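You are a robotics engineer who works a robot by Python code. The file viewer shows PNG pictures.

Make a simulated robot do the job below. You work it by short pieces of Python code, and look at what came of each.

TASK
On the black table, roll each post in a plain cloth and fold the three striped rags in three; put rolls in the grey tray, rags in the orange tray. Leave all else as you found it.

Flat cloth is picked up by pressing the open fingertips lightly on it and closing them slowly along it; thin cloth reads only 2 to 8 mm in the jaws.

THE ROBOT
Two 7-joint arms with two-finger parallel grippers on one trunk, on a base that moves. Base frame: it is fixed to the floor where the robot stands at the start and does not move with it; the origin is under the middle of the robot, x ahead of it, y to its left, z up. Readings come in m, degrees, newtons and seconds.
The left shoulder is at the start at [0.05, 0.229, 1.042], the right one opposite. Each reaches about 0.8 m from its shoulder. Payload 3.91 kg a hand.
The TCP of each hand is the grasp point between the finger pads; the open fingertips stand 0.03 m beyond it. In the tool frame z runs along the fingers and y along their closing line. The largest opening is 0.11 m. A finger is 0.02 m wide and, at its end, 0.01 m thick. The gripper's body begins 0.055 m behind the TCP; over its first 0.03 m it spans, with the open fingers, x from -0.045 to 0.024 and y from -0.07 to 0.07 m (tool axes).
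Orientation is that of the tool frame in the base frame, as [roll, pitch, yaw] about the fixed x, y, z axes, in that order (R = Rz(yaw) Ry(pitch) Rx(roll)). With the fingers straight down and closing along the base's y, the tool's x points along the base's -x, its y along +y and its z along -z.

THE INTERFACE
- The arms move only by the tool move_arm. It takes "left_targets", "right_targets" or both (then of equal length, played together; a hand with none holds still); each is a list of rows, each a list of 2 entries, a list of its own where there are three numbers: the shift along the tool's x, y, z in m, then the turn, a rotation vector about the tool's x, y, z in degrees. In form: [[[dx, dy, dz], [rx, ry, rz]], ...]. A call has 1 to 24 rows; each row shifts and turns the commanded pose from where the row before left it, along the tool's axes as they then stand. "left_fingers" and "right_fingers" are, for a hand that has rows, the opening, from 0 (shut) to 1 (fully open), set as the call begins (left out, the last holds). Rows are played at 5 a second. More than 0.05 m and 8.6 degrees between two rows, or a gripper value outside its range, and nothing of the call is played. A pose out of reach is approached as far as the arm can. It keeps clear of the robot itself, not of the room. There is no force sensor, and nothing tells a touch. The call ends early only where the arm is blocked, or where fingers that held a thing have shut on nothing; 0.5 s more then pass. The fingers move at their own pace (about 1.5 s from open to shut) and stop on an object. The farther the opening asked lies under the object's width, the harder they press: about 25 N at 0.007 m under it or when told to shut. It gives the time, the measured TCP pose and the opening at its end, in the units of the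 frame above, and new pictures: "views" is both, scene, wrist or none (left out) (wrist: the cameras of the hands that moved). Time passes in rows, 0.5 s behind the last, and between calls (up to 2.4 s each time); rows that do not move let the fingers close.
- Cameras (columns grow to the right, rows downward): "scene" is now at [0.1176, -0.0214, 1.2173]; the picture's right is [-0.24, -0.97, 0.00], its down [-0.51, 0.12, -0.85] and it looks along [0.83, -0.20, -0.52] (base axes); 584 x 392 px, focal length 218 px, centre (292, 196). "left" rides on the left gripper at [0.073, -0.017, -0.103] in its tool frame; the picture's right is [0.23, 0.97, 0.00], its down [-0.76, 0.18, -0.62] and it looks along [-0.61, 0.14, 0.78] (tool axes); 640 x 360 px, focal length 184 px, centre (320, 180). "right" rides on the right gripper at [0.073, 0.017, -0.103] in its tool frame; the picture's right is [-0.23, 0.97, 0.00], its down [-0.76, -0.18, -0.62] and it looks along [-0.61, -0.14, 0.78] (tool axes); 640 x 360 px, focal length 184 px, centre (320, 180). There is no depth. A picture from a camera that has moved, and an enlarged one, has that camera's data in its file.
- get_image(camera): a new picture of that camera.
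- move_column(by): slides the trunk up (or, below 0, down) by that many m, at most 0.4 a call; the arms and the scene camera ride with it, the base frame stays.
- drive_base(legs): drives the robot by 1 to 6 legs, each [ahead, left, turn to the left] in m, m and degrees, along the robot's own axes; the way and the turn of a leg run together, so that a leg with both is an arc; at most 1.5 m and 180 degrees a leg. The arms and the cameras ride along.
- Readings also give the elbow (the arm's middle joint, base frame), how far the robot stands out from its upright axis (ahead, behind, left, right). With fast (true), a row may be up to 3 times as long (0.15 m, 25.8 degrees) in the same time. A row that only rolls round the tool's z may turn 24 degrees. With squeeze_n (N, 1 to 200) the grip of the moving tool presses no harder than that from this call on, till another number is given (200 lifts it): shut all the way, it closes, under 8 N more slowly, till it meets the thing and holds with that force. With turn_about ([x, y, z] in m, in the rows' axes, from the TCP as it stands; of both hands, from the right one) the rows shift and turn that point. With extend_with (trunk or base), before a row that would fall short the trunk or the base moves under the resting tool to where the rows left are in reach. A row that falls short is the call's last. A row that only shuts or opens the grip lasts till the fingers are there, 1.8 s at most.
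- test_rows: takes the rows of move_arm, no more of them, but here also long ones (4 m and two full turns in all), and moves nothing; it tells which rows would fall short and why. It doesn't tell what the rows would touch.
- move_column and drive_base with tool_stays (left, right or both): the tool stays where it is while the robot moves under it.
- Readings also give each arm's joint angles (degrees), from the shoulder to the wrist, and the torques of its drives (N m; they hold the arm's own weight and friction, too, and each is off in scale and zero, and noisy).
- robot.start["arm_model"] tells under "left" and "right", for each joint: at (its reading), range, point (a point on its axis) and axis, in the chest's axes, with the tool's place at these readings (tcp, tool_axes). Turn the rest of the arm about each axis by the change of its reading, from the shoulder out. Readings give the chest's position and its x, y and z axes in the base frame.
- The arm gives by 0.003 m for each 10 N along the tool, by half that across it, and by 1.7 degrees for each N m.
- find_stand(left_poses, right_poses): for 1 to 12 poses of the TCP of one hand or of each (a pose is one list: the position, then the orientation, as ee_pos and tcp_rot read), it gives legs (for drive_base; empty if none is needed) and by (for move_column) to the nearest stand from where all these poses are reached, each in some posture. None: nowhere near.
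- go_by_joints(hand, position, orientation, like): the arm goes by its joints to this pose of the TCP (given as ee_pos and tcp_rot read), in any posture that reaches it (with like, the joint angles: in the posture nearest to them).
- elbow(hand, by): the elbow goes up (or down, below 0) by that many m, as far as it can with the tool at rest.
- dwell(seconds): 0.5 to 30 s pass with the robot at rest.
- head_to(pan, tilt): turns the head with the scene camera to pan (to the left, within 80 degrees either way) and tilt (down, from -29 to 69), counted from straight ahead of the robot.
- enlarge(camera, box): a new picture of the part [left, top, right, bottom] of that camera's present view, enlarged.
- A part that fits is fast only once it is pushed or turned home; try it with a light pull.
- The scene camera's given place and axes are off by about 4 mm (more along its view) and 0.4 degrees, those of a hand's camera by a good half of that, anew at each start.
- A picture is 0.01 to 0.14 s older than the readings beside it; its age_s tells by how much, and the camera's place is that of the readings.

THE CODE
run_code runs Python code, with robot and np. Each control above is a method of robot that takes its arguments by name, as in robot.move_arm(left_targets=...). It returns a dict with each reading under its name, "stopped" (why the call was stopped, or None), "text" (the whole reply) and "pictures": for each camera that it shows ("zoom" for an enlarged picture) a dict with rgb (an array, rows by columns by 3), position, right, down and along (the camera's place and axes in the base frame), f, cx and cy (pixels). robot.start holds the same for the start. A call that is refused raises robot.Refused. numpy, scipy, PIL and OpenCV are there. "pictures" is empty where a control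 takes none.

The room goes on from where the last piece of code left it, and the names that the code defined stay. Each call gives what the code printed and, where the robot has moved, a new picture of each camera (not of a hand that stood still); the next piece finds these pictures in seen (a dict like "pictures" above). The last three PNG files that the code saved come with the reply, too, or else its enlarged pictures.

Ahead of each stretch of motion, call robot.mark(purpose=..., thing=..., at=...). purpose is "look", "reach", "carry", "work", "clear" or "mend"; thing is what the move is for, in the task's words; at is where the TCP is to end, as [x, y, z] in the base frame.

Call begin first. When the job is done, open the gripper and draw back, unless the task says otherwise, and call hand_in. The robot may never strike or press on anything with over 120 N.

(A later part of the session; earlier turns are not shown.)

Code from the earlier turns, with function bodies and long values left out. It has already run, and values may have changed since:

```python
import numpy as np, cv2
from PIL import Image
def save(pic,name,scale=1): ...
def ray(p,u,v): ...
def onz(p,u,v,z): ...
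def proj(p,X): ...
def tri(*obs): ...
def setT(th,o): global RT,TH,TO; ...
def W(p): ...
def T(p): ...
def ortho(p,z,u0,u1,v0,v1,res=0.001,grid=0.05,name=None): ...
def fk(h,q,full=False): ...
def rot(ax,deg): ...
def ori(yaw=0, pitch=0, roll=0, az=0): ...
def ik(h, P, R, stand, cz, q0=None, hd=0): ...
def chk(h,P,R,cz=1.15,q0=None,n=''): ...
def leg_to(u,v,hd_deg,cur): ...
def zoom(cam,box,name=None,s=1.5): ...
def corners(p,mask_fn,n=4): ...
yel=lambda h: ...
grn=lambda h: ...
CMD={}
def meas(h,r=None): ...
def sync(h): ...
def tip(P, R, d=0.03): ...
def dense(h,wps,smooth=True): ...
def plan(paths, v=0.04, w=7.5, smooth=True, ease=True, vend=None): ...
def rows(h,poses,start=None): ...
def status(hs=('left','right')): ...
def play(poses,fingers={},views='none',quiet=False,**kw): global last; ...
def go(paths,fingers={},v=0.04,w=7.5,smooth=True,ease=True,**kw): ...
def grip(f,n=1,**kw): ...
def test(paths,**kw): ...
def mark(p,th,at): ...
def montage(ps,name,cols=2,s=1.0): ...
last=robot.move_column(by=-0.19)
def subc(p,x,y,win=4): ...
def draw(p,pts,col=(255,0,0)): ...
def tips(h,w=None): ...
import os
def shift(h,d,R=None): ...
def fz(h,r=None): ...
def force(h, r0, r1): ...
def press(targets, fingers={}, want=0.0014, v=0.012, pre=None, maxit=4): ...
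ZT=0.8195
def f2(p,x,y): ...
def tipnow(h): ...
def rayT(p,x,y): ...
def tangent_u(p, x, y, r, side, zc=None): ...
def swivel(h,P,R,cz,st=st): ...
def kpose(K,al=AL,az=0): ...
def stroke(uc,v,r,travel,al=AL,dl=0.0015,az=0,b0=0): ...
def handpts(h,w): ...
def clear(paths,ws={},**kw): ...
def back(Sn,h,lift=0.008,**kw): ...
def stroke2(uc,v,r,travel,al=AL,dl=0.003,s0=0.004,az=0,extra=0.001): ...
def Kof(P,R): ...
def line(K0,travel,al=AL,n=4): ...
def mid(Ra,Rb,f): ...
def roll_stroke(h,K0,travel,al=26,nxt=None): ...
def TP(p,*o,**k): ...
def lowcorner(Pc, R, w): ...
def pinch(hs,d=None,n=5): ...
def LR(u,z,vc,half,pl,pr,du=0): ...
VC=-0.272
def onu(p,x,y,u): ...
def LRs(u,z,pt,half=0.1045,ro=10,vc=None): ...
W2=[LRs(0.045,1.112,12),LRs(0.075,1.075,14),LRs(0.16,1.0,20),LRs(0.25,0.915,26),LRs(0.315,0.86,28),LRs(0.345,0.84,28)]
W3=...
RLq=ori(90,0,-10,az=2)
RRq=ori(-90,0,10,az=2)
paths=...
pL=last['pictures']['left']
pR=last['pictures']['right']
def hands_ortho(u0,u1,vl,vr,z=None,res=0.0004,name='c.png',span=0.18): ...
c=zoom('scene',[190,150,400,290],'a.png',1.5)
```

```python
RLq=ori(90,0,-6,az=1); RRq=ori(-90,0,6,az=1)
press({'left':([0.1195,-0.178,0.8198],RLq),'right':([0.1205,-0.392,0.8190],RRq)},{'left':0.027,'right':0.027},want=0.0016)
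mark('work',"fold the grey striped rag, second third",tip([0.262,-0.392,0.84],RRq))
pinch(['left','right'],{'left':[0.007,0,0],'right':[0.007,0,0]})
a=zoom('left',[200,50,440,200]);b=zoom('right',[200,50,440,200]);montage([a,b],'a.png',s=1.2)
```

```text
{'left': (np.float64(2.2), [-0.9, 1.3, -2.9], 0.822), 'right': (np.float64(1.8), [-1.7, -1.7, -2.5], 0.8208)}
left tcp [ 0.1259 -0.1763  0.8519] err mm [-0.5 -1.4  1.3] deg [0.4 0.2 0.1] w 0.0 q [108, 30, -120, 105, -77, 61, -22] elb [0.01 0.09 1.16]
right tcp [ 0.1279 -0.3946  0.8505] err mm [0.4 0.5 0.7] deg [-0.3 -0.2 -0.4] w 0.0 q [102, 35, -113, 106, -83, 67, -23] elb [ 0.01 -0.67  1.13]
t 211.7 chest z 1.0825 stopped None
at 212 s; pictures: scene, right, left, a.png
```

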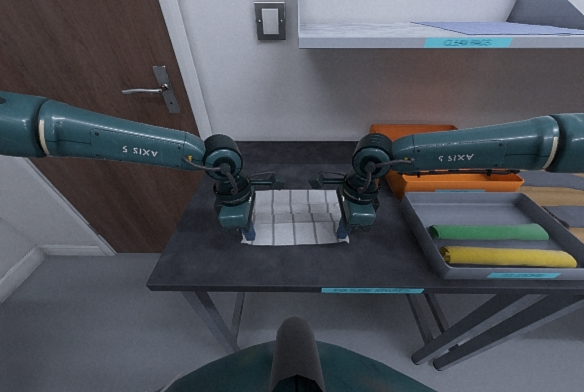

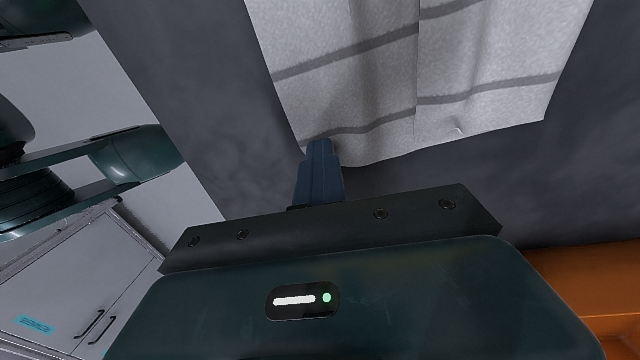

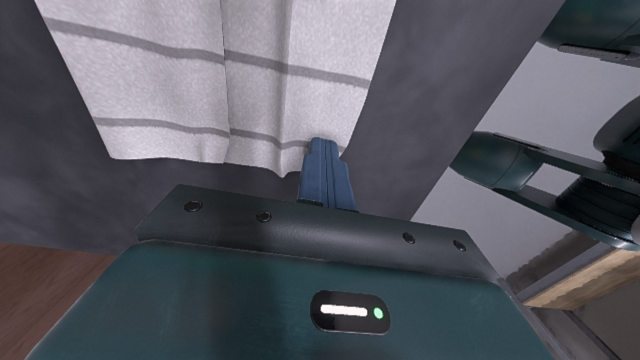

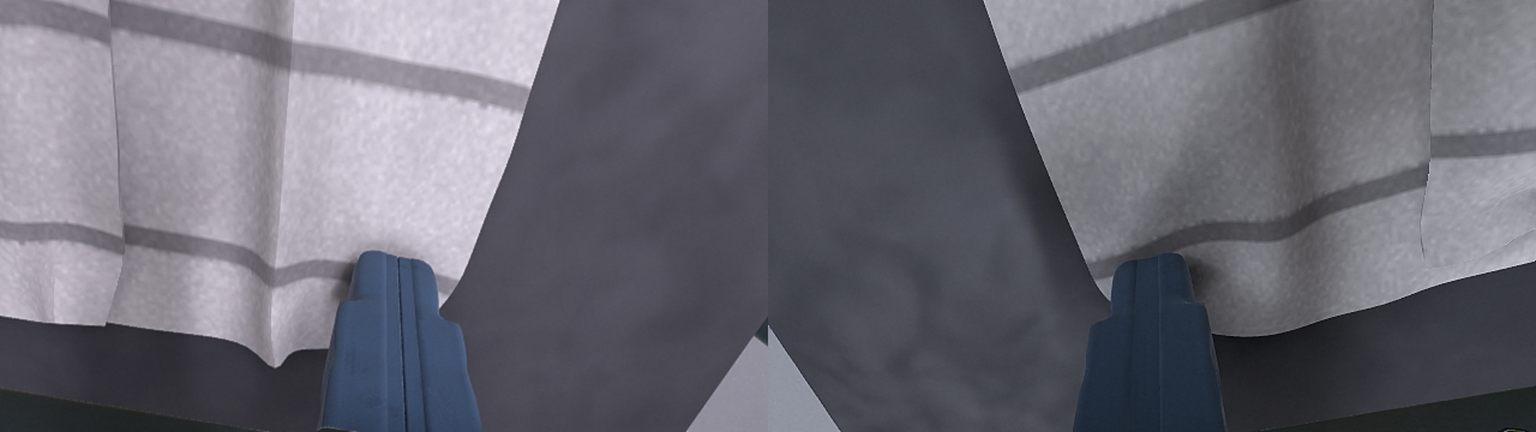

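```python
mark('mend',"the near corners of the grey striped rag",shift('right',[0.003,0,0.015])[0])
go({h:[shift(h,[0,0,0.008]),shift(h,[0.003,0,0.016])] for h in CMD},{'left':0.0,'right':0.0},v=0.012,quiet=True,squeeze_n=200)
play({h:[CMD[h]] for h in CMD},{'left':0.038,'right':0.038},views='both')
pL=last['pictures']['left'];pR=last['pictures']['right']
hands_ortho(0.06,0.32,-0.183,-0.397)
c=zoom('scene',[220,190,380,270],'a.png',2)
```

```text
left tcp [ 0.1291 -0.1763  0.867 ] err mm [-0.4 -1.4  0.4] deg [0.3 0.3 0.2] w 0.038 q [109, 31, -119, 105, -75, 63, -23] elb [0.   0.09 1.16]
right tcp [ 0.1309 -0.3944  0.8662] err mm [0.3 0.8 0.4] deg [-0.2 -0.2 -0.4] w 0.038 q [103, 36, -112, 106, -81, 68, -23] elb [ 0.   -0.67  1.14]
t 213.4 chest z 1.0827 stopped None
at 213 s; pictures: scene, right, left, c.png, a.png
```

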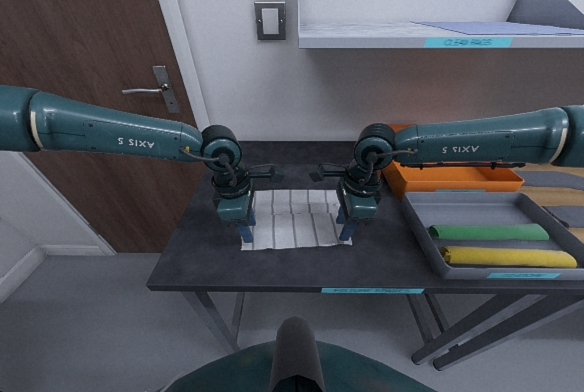

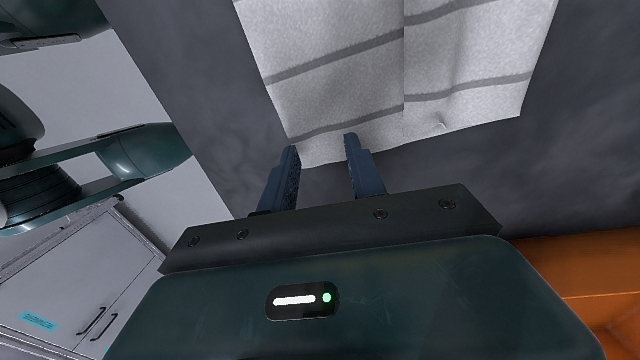

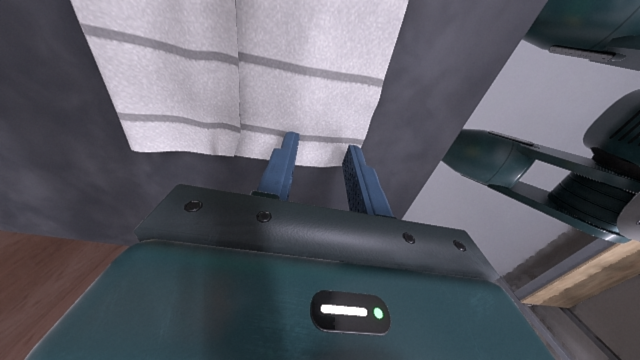

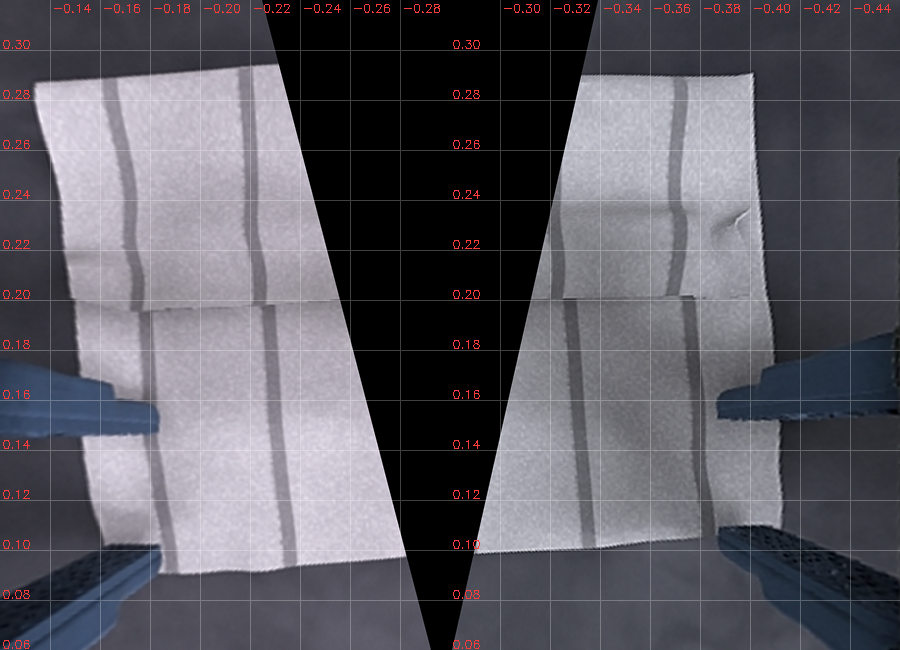

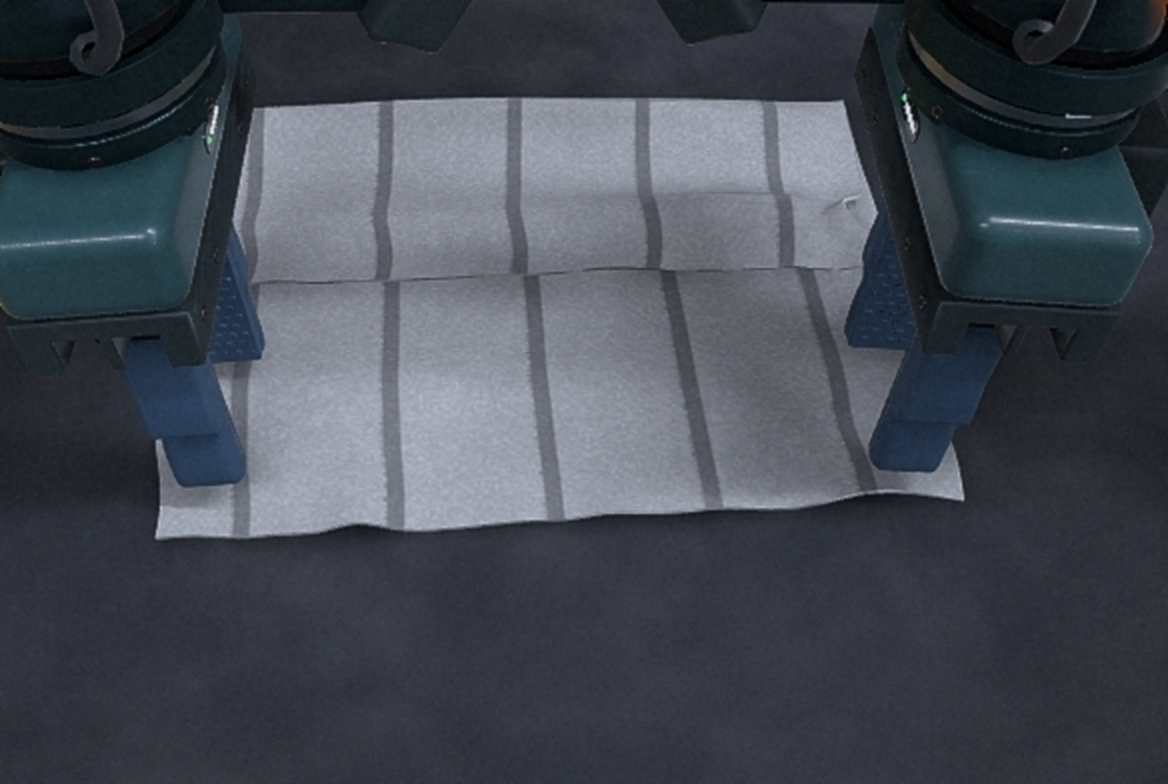

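```python
RLq=ori(90,0,-6,az=4); RRq=ori(-90,0,6,az=4)
mark('mend',"the near corners of the grey striped rag",tip([0.131,-0.391,ZT],RRq))
press({'left':([0.1205,-0.176,0.8187],RLq),'right':([0.131,-0.391,0.8178],RRq)},{'left':0.042,'right':0.042},want=0.003)
play({h:[CMD[h]]*7 for h in CMD},{h:0 for h in CMD},squeeze_n=7.9)
a=zoom('left',[200,50,440,200]);b=zoom('right',[200,50,440,200]);montage([a,b],'a.png',s=1.2)
```

```text
{'left': (np.float64(3.4), [-1.8, 0.8, -5.1], 0.822), 'right': (np.float64(2.7), [0.9, 1.3, -6.3], 0.8205)}
left tcp [ 0.1192 -0.1743  0.8518] err mm [-1.  -1.5  3.3] deg [0.4 0.  0. ] w 0.0027 q [109, 31, -121, 107, -78, 60, -18] elb [0.   0.09 1.16]
right tcp [ 0.1321 -0.3935  0.8504] err mm [0.9 0.6 2.8] deg [-0.3 -0.4 -0.3] w 0.0027 q [101, 35, -112, 105, -82, 67, -26] elb [ 0.01 -0.67  1.13]
t 218.8 chest z 1.0818 stopped None
at 219 s; pictures: scene, right, left, a.png
```

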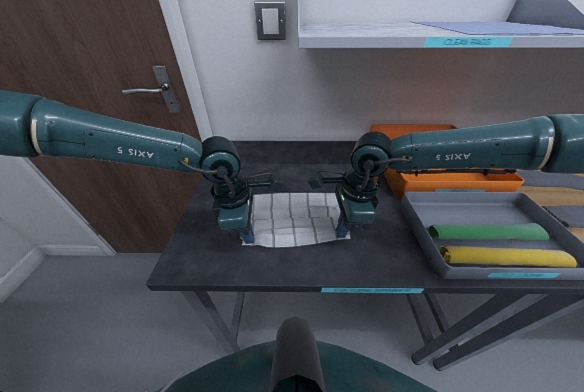

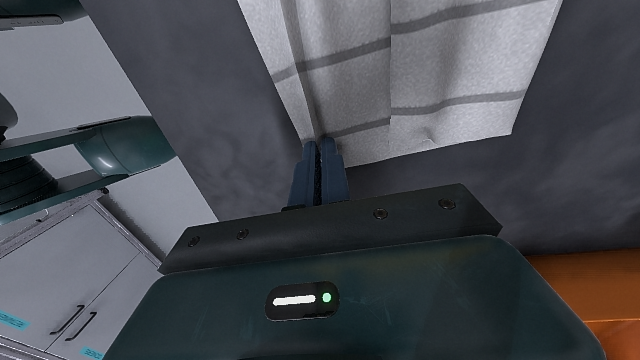

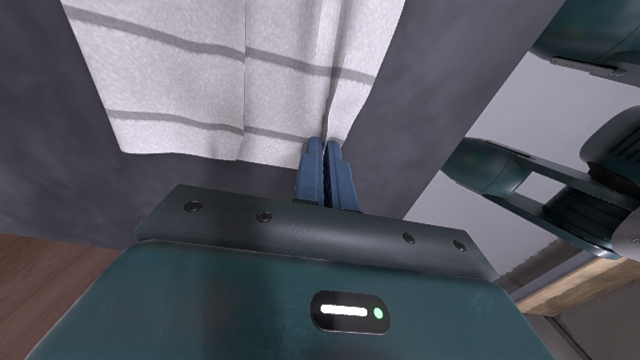

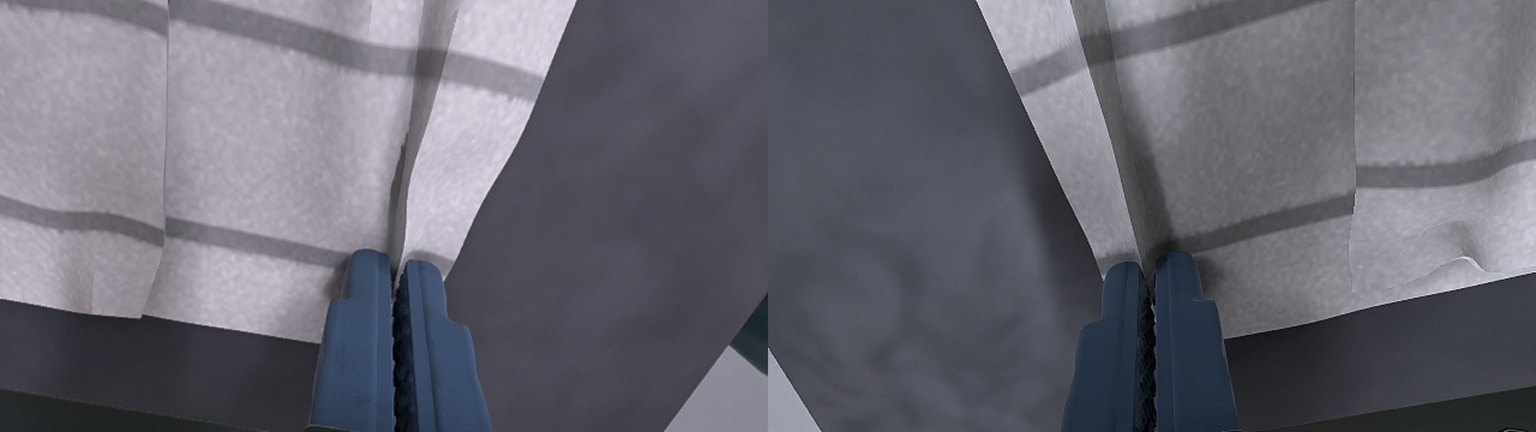

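```python
pL=seen['left'];pR=seen['right']
hands_ortho(0.06,0.32,-0.183,-0.397,z=ZT+0.004)
c=zoom('scene',[210,170,390,270]); ortho(c,ZT+0.004,0.04,0.34,-0.48,-0.1,res=0.0005,grid=0.02,name='b.png');
```

```text
at 219 s; pictures: c.png, b.png
```

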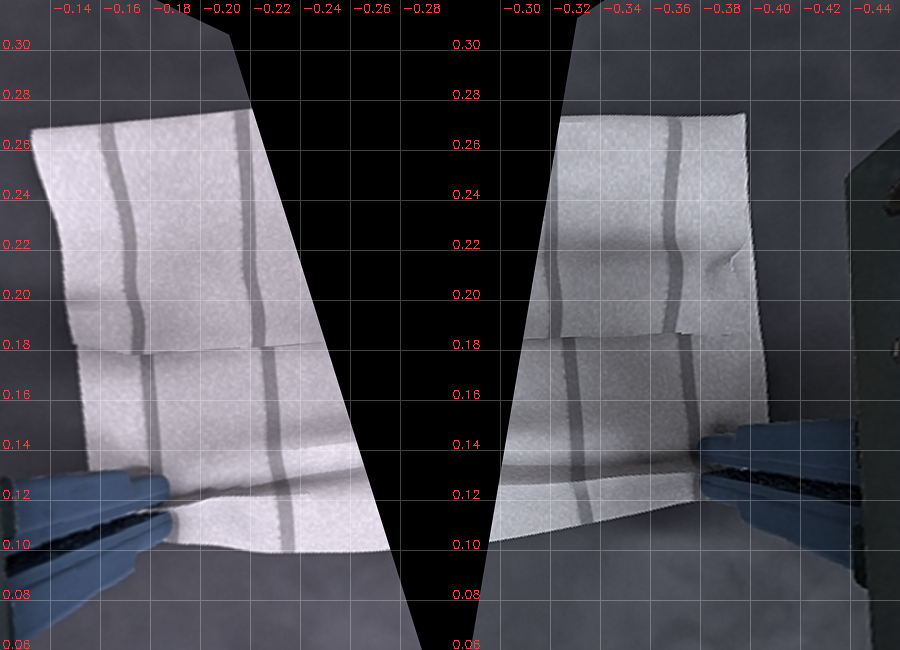

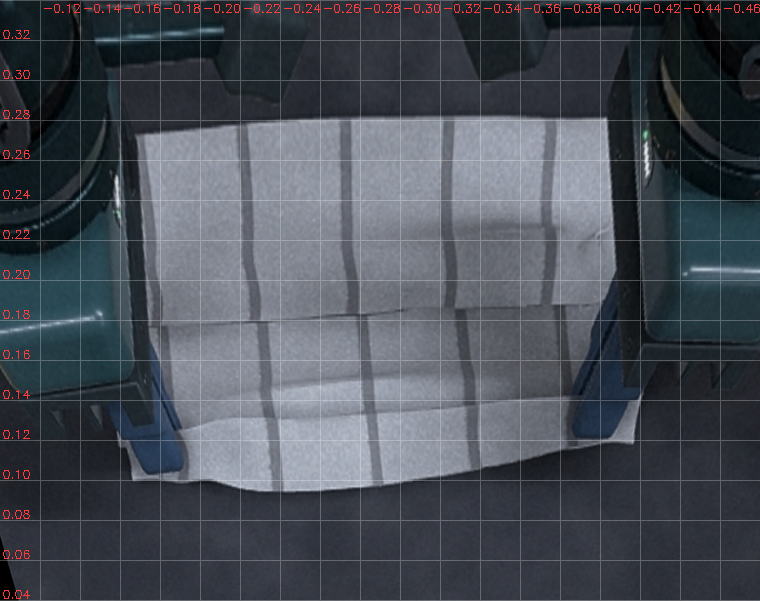

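```python
def foldarc(cL,cR,az,rad=0.051,zend=0.018,pend=-25,ro=6,dend=0.047):
    d=rot('z',az)@[1,0,0]; pl=[];pr=[]
    for s,z,f in [(-0.95*rad,0.012,0.0),(-0.75*rad,0.028,0.15),(-0.2*rad,0.82*rad,0.45),(0.5*rad,0.72*rad,0.8),(dend,zend,1)]:
        R=ori(90,pend*f,-ro,az=az); pl.append((tip(np.r_[cL,ZT+z]+d*s,R),R))
        R=ori(-90,pend*f,ro,az=az); pr.append((tip(np.r_[cR,ZT+z]+d*s,R),R))
    return {'left':pl,'right':pr}
d=rot('z',4)@[1,0,0]
cL=(tipnow('left')+d*0.052)[:2]; cR=(tipnow('right')+d*0.050)[:2]; print(cL,cR)
paths=foldarc(cL,cR,4,dend=0.048)
clear(paths); test(paths)
mark('work',"fold the grey striped rag, second third",paths['right'][-1][0])
play({h:[shift(h,[0,0,0.002])] for h in CMD},{h:0 for h in CMD},squeeze_n=25,quiet=True)
go(paths,v=0.013,w=4)
a=zoom('left',[200,30,470,200]);b=zoom('right',[170,30,440,200]);c=zoom('scene',[210,160,390,260]);montage([a,b,c],'a.png',s=1.2)
```

```text
[ 0.1724 -0.1724] [ 0.1809 -0.3875]
left lowest tip 0.832 body 0.882 highest under shelf None max u 0.352
right lowest tip 0.832 body 0.882 highest under shelf 1.098 max u 0.364
rows 5 hand gap 0.034
5 rows: every row is in reach
left tcp [ 0.2324 -0.1663  0.8641] err mm [-0.3 -1.  -0.4] deg [0.1 0.  0.1] w 0.0025 q [94, 11, -112, 45, -53, 95, -58] elb [ 0.05 -0.01  1.09]
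right tcp [ 0.2424 -0.3868  0.8652] err mm [ 0.8 -0.6  0.7] deg [-0.1 -0.4 -0.1] w 0.0025 q [91, 7, -107, 37, -60, 100, -66] elb [ 0.05 -0.53  1.08]
t 222.5 chest z 1.0825 stopped None
at 223 s; pictures: scene, right, left, a.png
```

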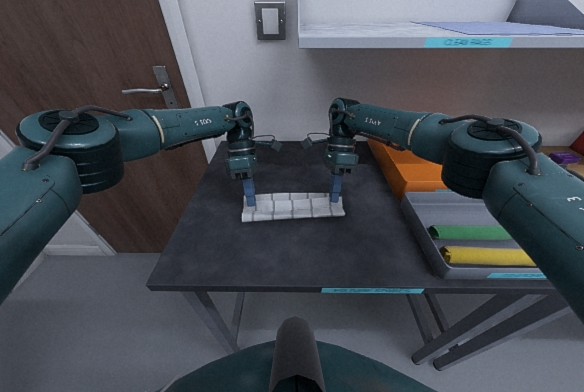

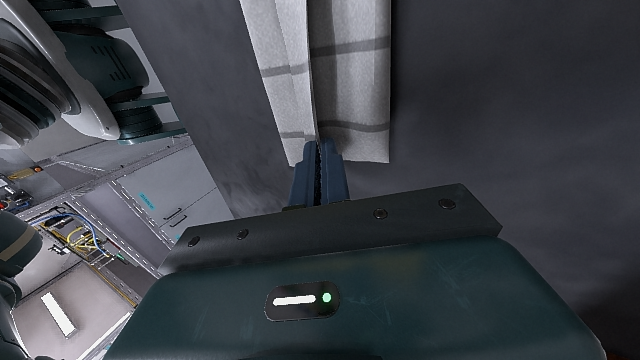

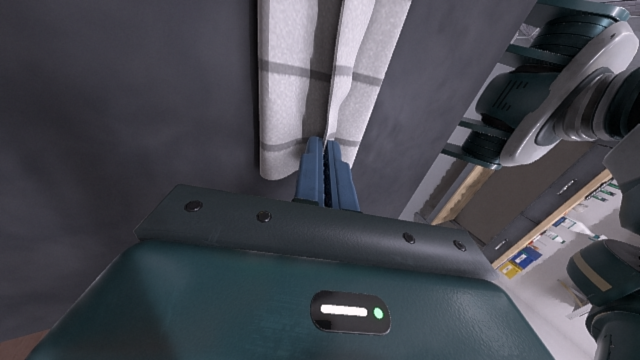

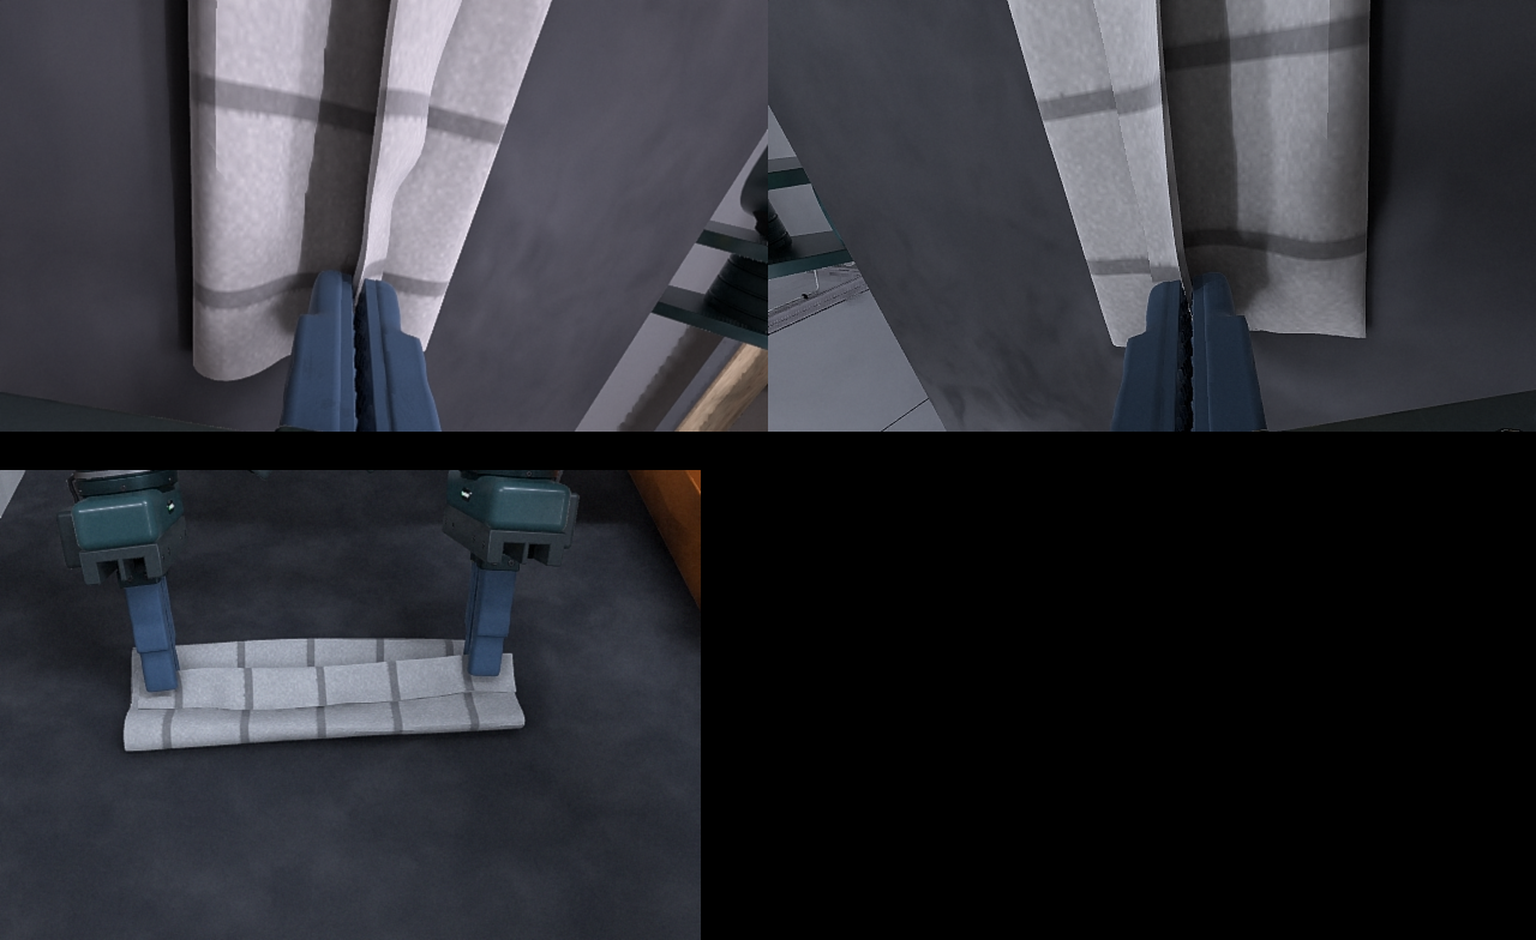

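```python
def release_fwd(az):
    d=rot('z',az)@[1,0,0]; seq=[(0,-0.002,0),(0.003,-0.003,0),(0.012,-0.003,2),(0.024,0.0,6),(0.032,0.012,10),(0.034,0.028,14)]
    play({h:[(tip(tipnow(h)+d*s+[0,0,z],rot('z',az)@rot('y',-p)@rot('z',-az)@CMD[h][1]),rot('z',az)@rot('y',-p)@rot('z',-az)@CMD[h][1]) for s,z,p in seq] for h in CMD},{h:0.026 for h in CMD},squeeze_n=200)
mark('clear',"the grey striped rag",shift('right',[0.03,0,0.03])[0])
release_fwd(4)
a=zoom('left',[200,30,470,200]);b=zoom('right',[170,30,440,200]);c=zoom('scene',[220,165,370,245]);montage([a,b,c],'a.png',s=1.2)
```

```text
left tcp [ 0.259  -0.1642  0.8951] err mm [-0.7 -0.7  0.3] deg [0.2 0.3 0.1] w 0.0255 q [100, 15, -113, 54, -59, 85, -54] elb [0.04 0.01 1.13]
right tcp [ 0.2689 -0.3852  0.8952] err mm [ 0.3 -1.   0.4] deg [ 0.2 -0.3 -0.1] w 0.0265 q [97, 12, -107, 49, -65, 89, -62] elb [ 0.05 -0.56  1.11]
t 224.4 chest z 1.0826 stopped None
at 224 s; pictures: scene, right, left, a.png
```

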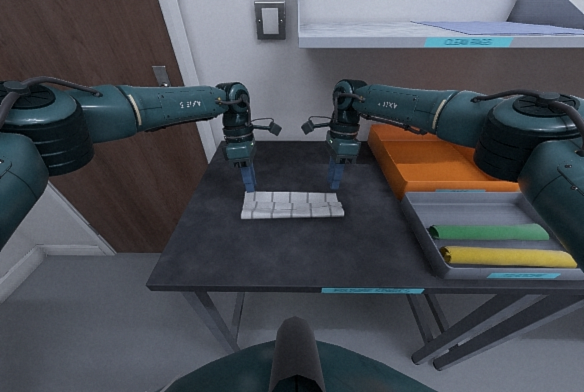

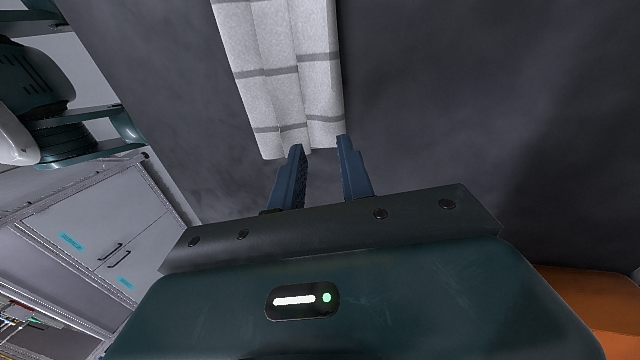

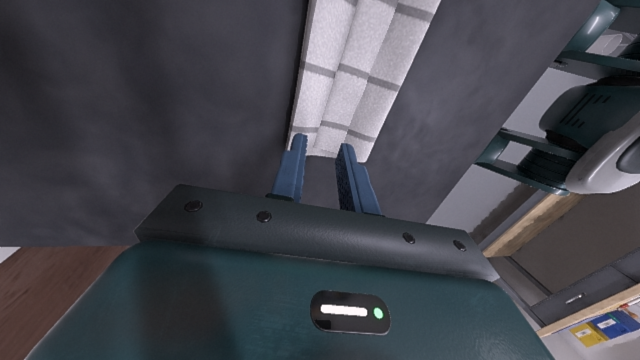

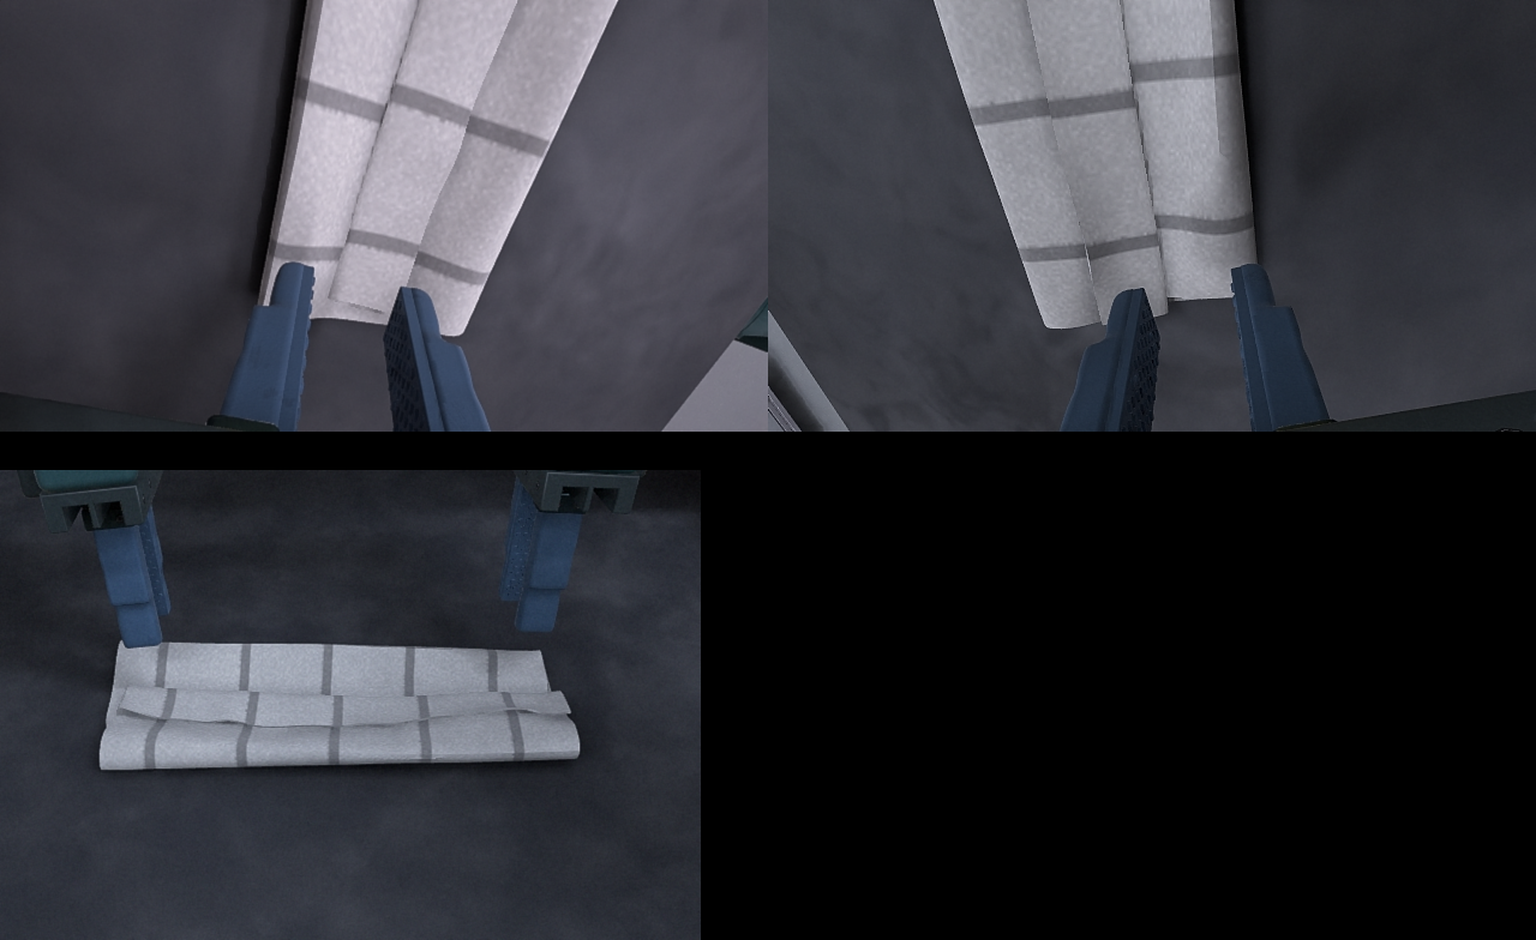

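```python
c2=zoom('scene',[235,180,305,227],'a.png',1.5); c3=zoom('scene',[290,180,360,227],'b.png',1.5)
a2=zoom('left',[280,55,400,160]); b2=zoom('right',[235,55,355,160]); montage([a2,b2],'c.png',s=1.2)
```

```text
at 224 s; pictures: a.png, b.png, c.png
```

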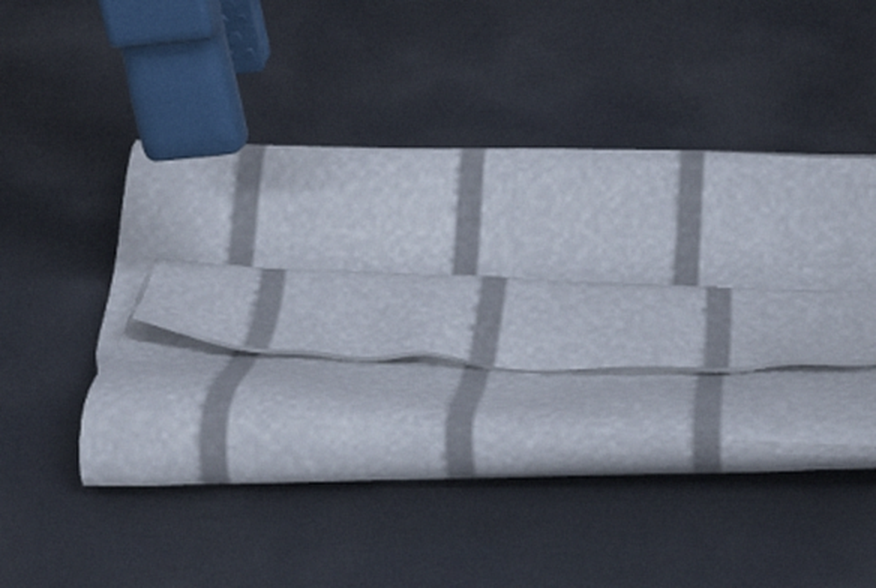

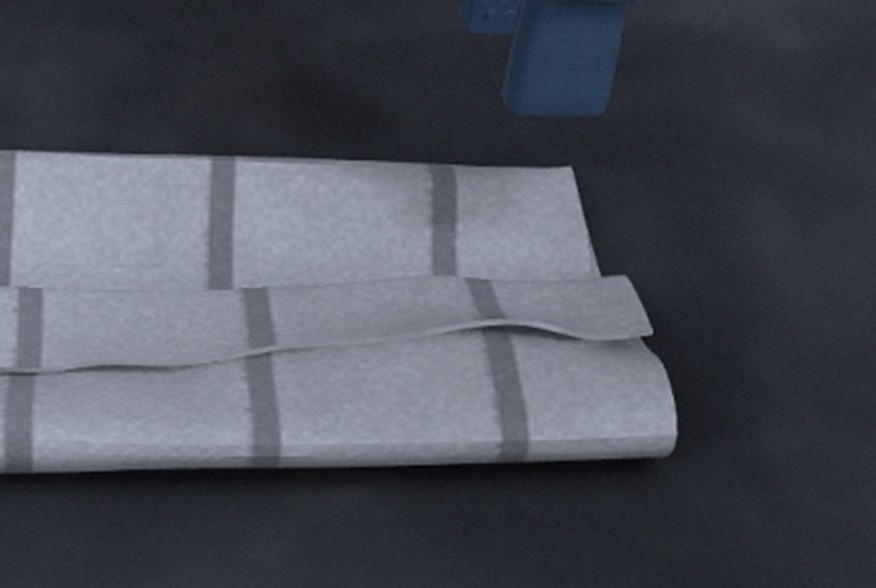

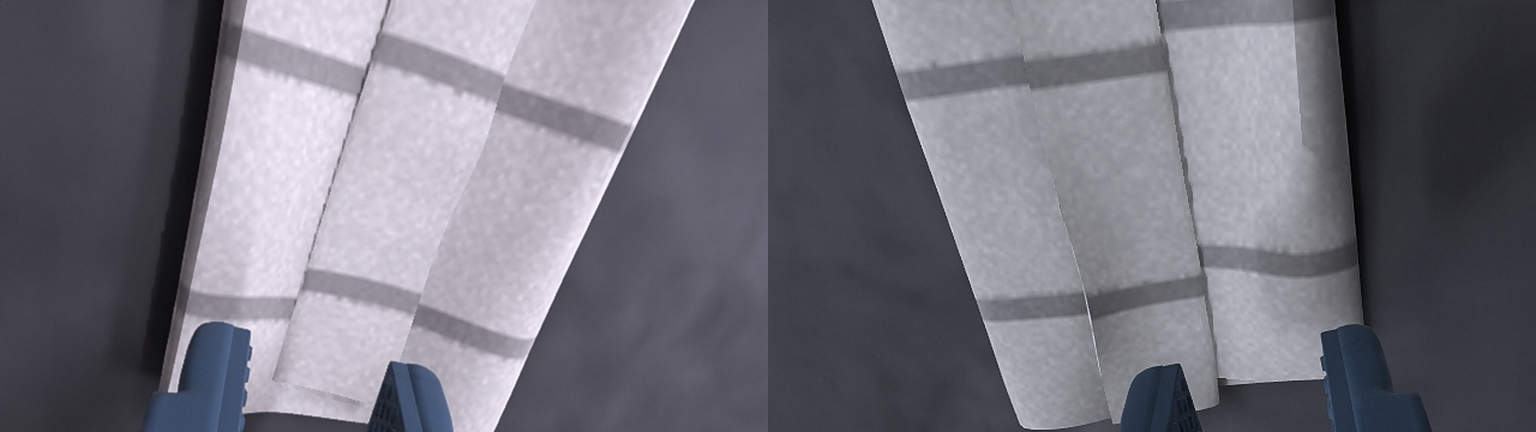

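```python
def cal(p,d):
    q=dict(p); q['position']=np.array(p['position'])+RT@np.array(d); return q
C2=cal(c2,[0.003,0.004,0]);C3=cal(c3,[0.003,0.004,0]);A2=cal(a2,[0.002,0,0]);B2=cal(b2,[-0.001,0,0])
for n,o in [('L edge s1',[(C2,256/1.5,350/1.5),(A2,417/1.2,304/1.2)]),('L hinge s1',[(C2,273/1.5,270/1.5),(A2,310/1.2,280/1.2)]),('L edge s2',[(C2,482/1.5,366/1.5),(A2,499/1.2,90/1.2)]),('L hinge s2',[(C2,492/1.5,278/1.5),(A2,378/1.2,48/1.2)]),
            ('L near s1',[(C2,215/1.5,470/1.5),(A2,528/1.2,346/1.2)]),('L far s1',[(C2,250/1.5,148/1.5),(A2,190/1.2,300/1.2)]),
            ('R edge s5',[(C3,493/1.5,321/1.5),(B2,(1089-768)/1.2,307/1.2)]),('R hinge s5',[(C3,481/1.5,279/1.5),(B2,(1202-768)/1.2,284/1.2)]),('R edge s4',[(C3,261/1.5,349/1.5),(B2,(1027-768)/1.2,72/1.2)]),('R corner',[(C3,652/1.5,334/1.5),(B2,(1112-768)/1.2,424/1.2)]),
            ('R near s5',[(C3,513/1.5,440/1.5),(B2,(984-768)/1.2,310/1.2)]),('R far s5',[(C3,444/1.5,168/1.5),(B2,(1345-768)/1.2,256/1.2)])]:
    X,e=tri(*o); print(n,T(X),e)
```

```text
L edge s1 [ 0.2192 -0.1778  0.8274] [0.0003, 0.0003]
L hinge s1 [ 0.2465 -0.1777  0.825 ] [0.0003, 0.0003]
L edge s2 [ 0.2166 -0.2259  0.8256] [0.0001, 0.0001]
L hinge s2 [ 0.245  -0.2263  0.8244] [0.0003, 0.0003]
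L near s1 [ 0.1849 -0.1733  0.8274] [0.0002, 0.0002]
L far s1 [ 0.275  -0.1707  0.8358] [0.0009, 0.0009]
R edge s5 [ 0.2187 -0.3731  0.8376] [0.0006, 0.0006]
R hinge s5 [ 0.2431 -0.3737  0.8262] [0.0017, 0.0017]
R edge s4 [ 0.2152 -0.3248  0.8327] [0.0001, 0.0001]
R corner [ 0.2162 -0.4056  0.8358] [0.0015, 0.0015]
R near s5 [ 0.1885 -0.3739  0.8334] [0.0006, 0.0006]
R far s5 [ 0.2776 -0.3689  0.8283] [0.0019, 0.0019]
at 224 s; pictures: none, as the robot has not moved
```

```python
RLi=ori(90,3,-6,az=1); RRi=ori(-90,3,6,az=1)
mark('mend',"the folded edge of the grey striped rag",tip([0.232,-0.385,0.824],RRi))
press({'left':([0.201,-0.170,0.8225],RLi),'right':([0.201,-0.385,0.8215],RRi)},{'left':0.0,'right':0.0},want=0.0016,v=[0.025,0.01],
      pre={'left':[(tip([0.203,-0.170,0.85],RLi),RLi)],'right':[(tip([0.203,-0.385,0.85],RRi),RRi)]})
a0=zoom('left',[200,30,470,200]);b0=zoom('right',[170,30,440,200])
play({h:[shift(h,[d,0,d*0.052]) for d in (0.013,0.021,0.028,0.030)] for h in CMD},{h:0.058 for h in CMD})
a=zoom('left',[200,30,470,200]);b=zoom('right',[170,30,440,200]);montage([a0,b0,a,b],'a.png',s=1.2)
c=zoom('scene',[220,165,370,245],'b.png',1.6)
```

```text
{'left': (np.float64(2.0), [2.3, -3.7, -6.9], 0.8245), 'right': (np.float64(1.3), [-0.1, 1.7, -3.7], 0.8228)}
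left tcp [ 0.2289 -0.1679  0.8556] err mm [-0.5 -1.   1.7] deg [0.2 0.1 0.2] w 0.0573 q [104, 24, -118, 81, -72, 64, -39] elb [0.02 0.06 1.14]
right tcp [ 0.2295 -0.3885  0.8542] err mm [-0.  -0.4  1.3] deg [ 0.1 -0.1 -0.1] w 0.058 q [100, 26, -112, 82, -77, 67, -38] elb [ 0.03 -0.63  1.12]
t 227.4 chest z 1.0819 stopped None
at 227 s; pictures: scene, right, left, a.png, b.png
```

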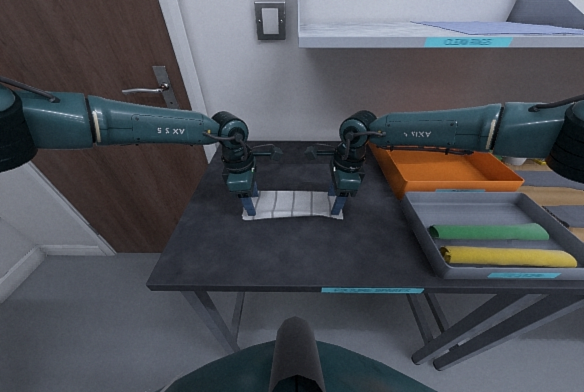

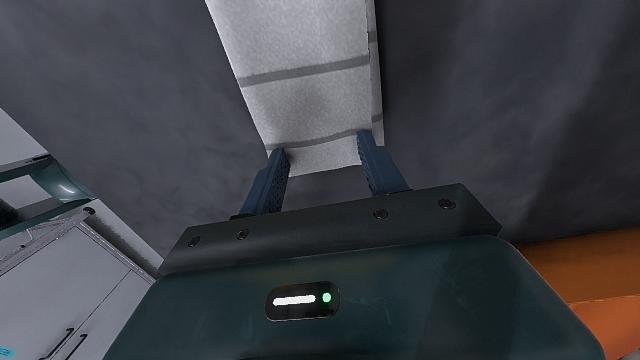

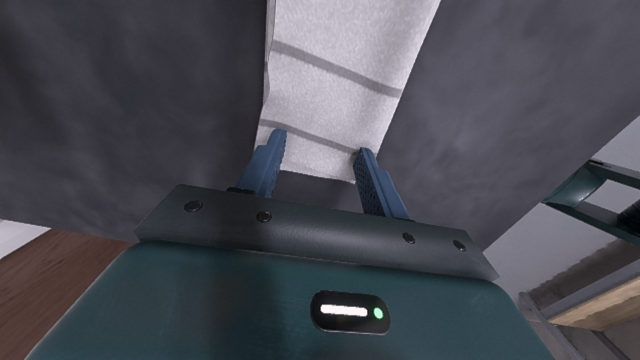

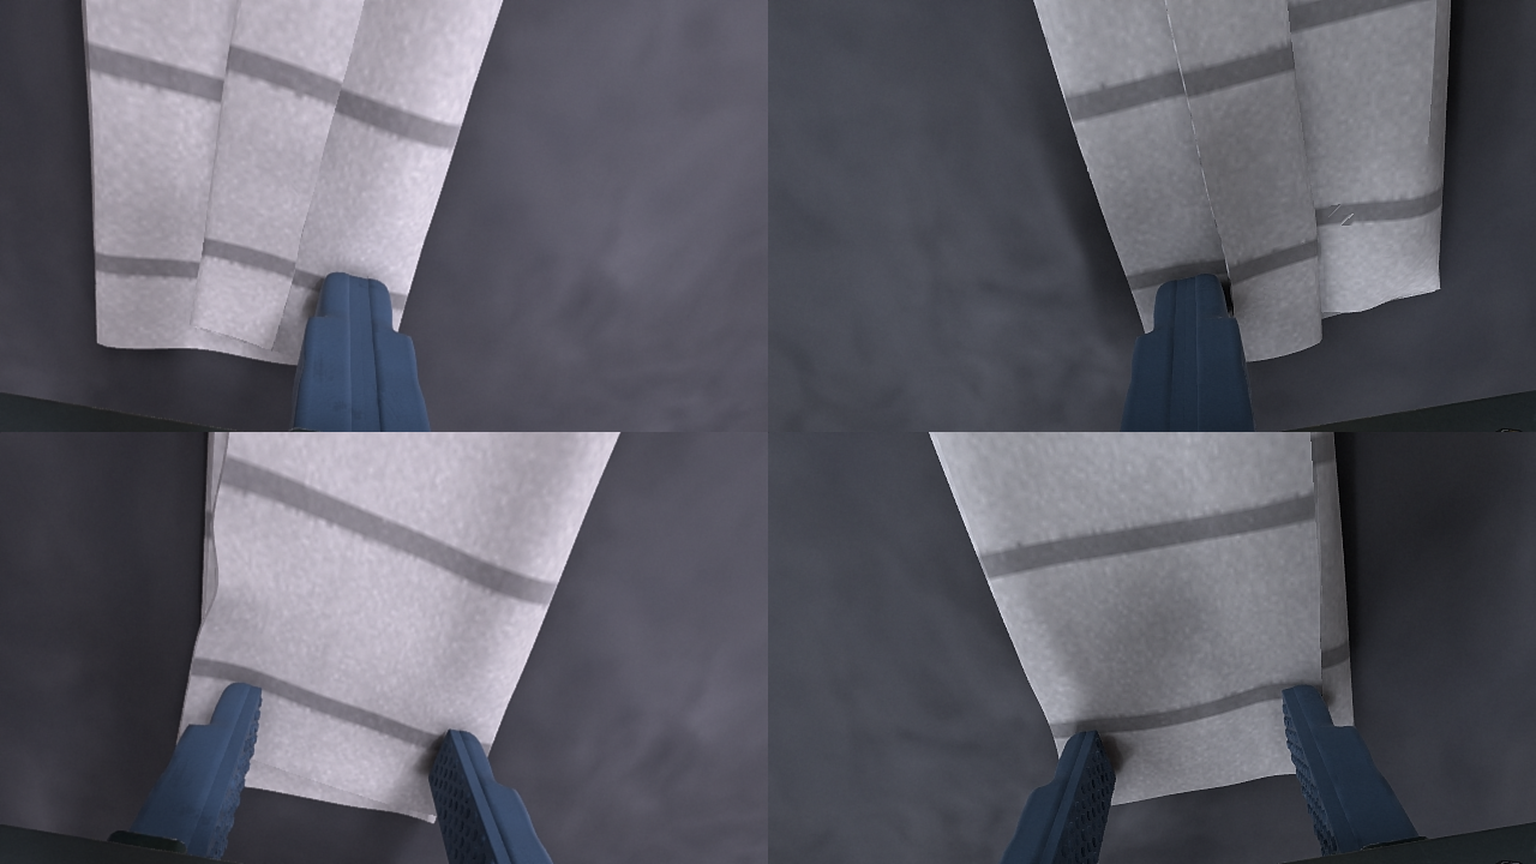

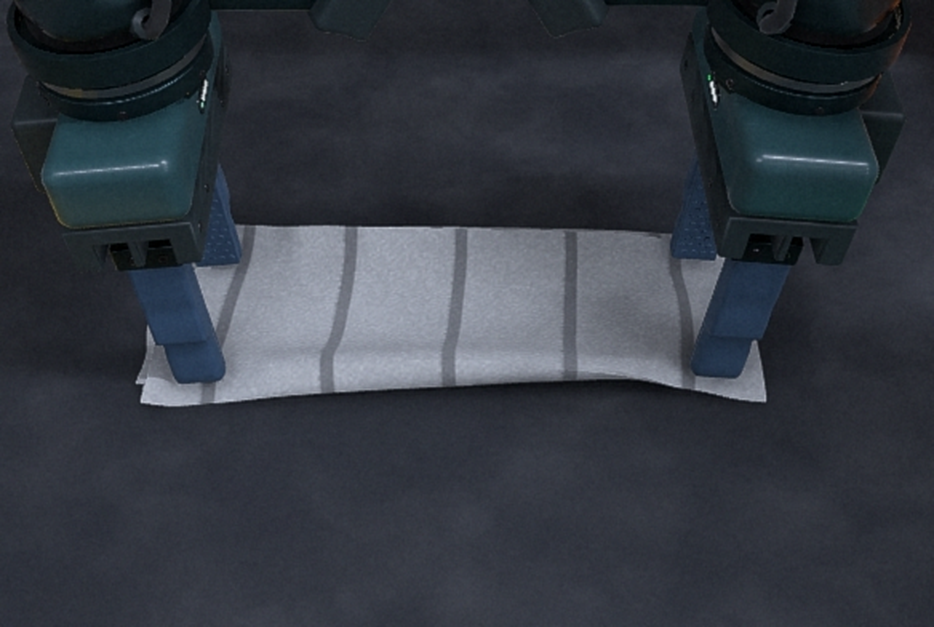

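```python
pS=robot.get_image(camera='scene')['pictures']['scene']
pL=robot.get_image(camera='left')['pictures']['left']
pR=robot.get_image(camera='right')['pictures']['right']
from PIL import Image
Image.fromarray(pS['rgb']).resize((1168,784)).save('s.png')
Image.fromarray(pL['rgb']).resize((1280,720)).save('l.png')
Image.fromarray(pR['rgb']).resize((1280,720)).save('r.png')
```

```text
at 227 s; pictures: s.png, l.png, r.png
```

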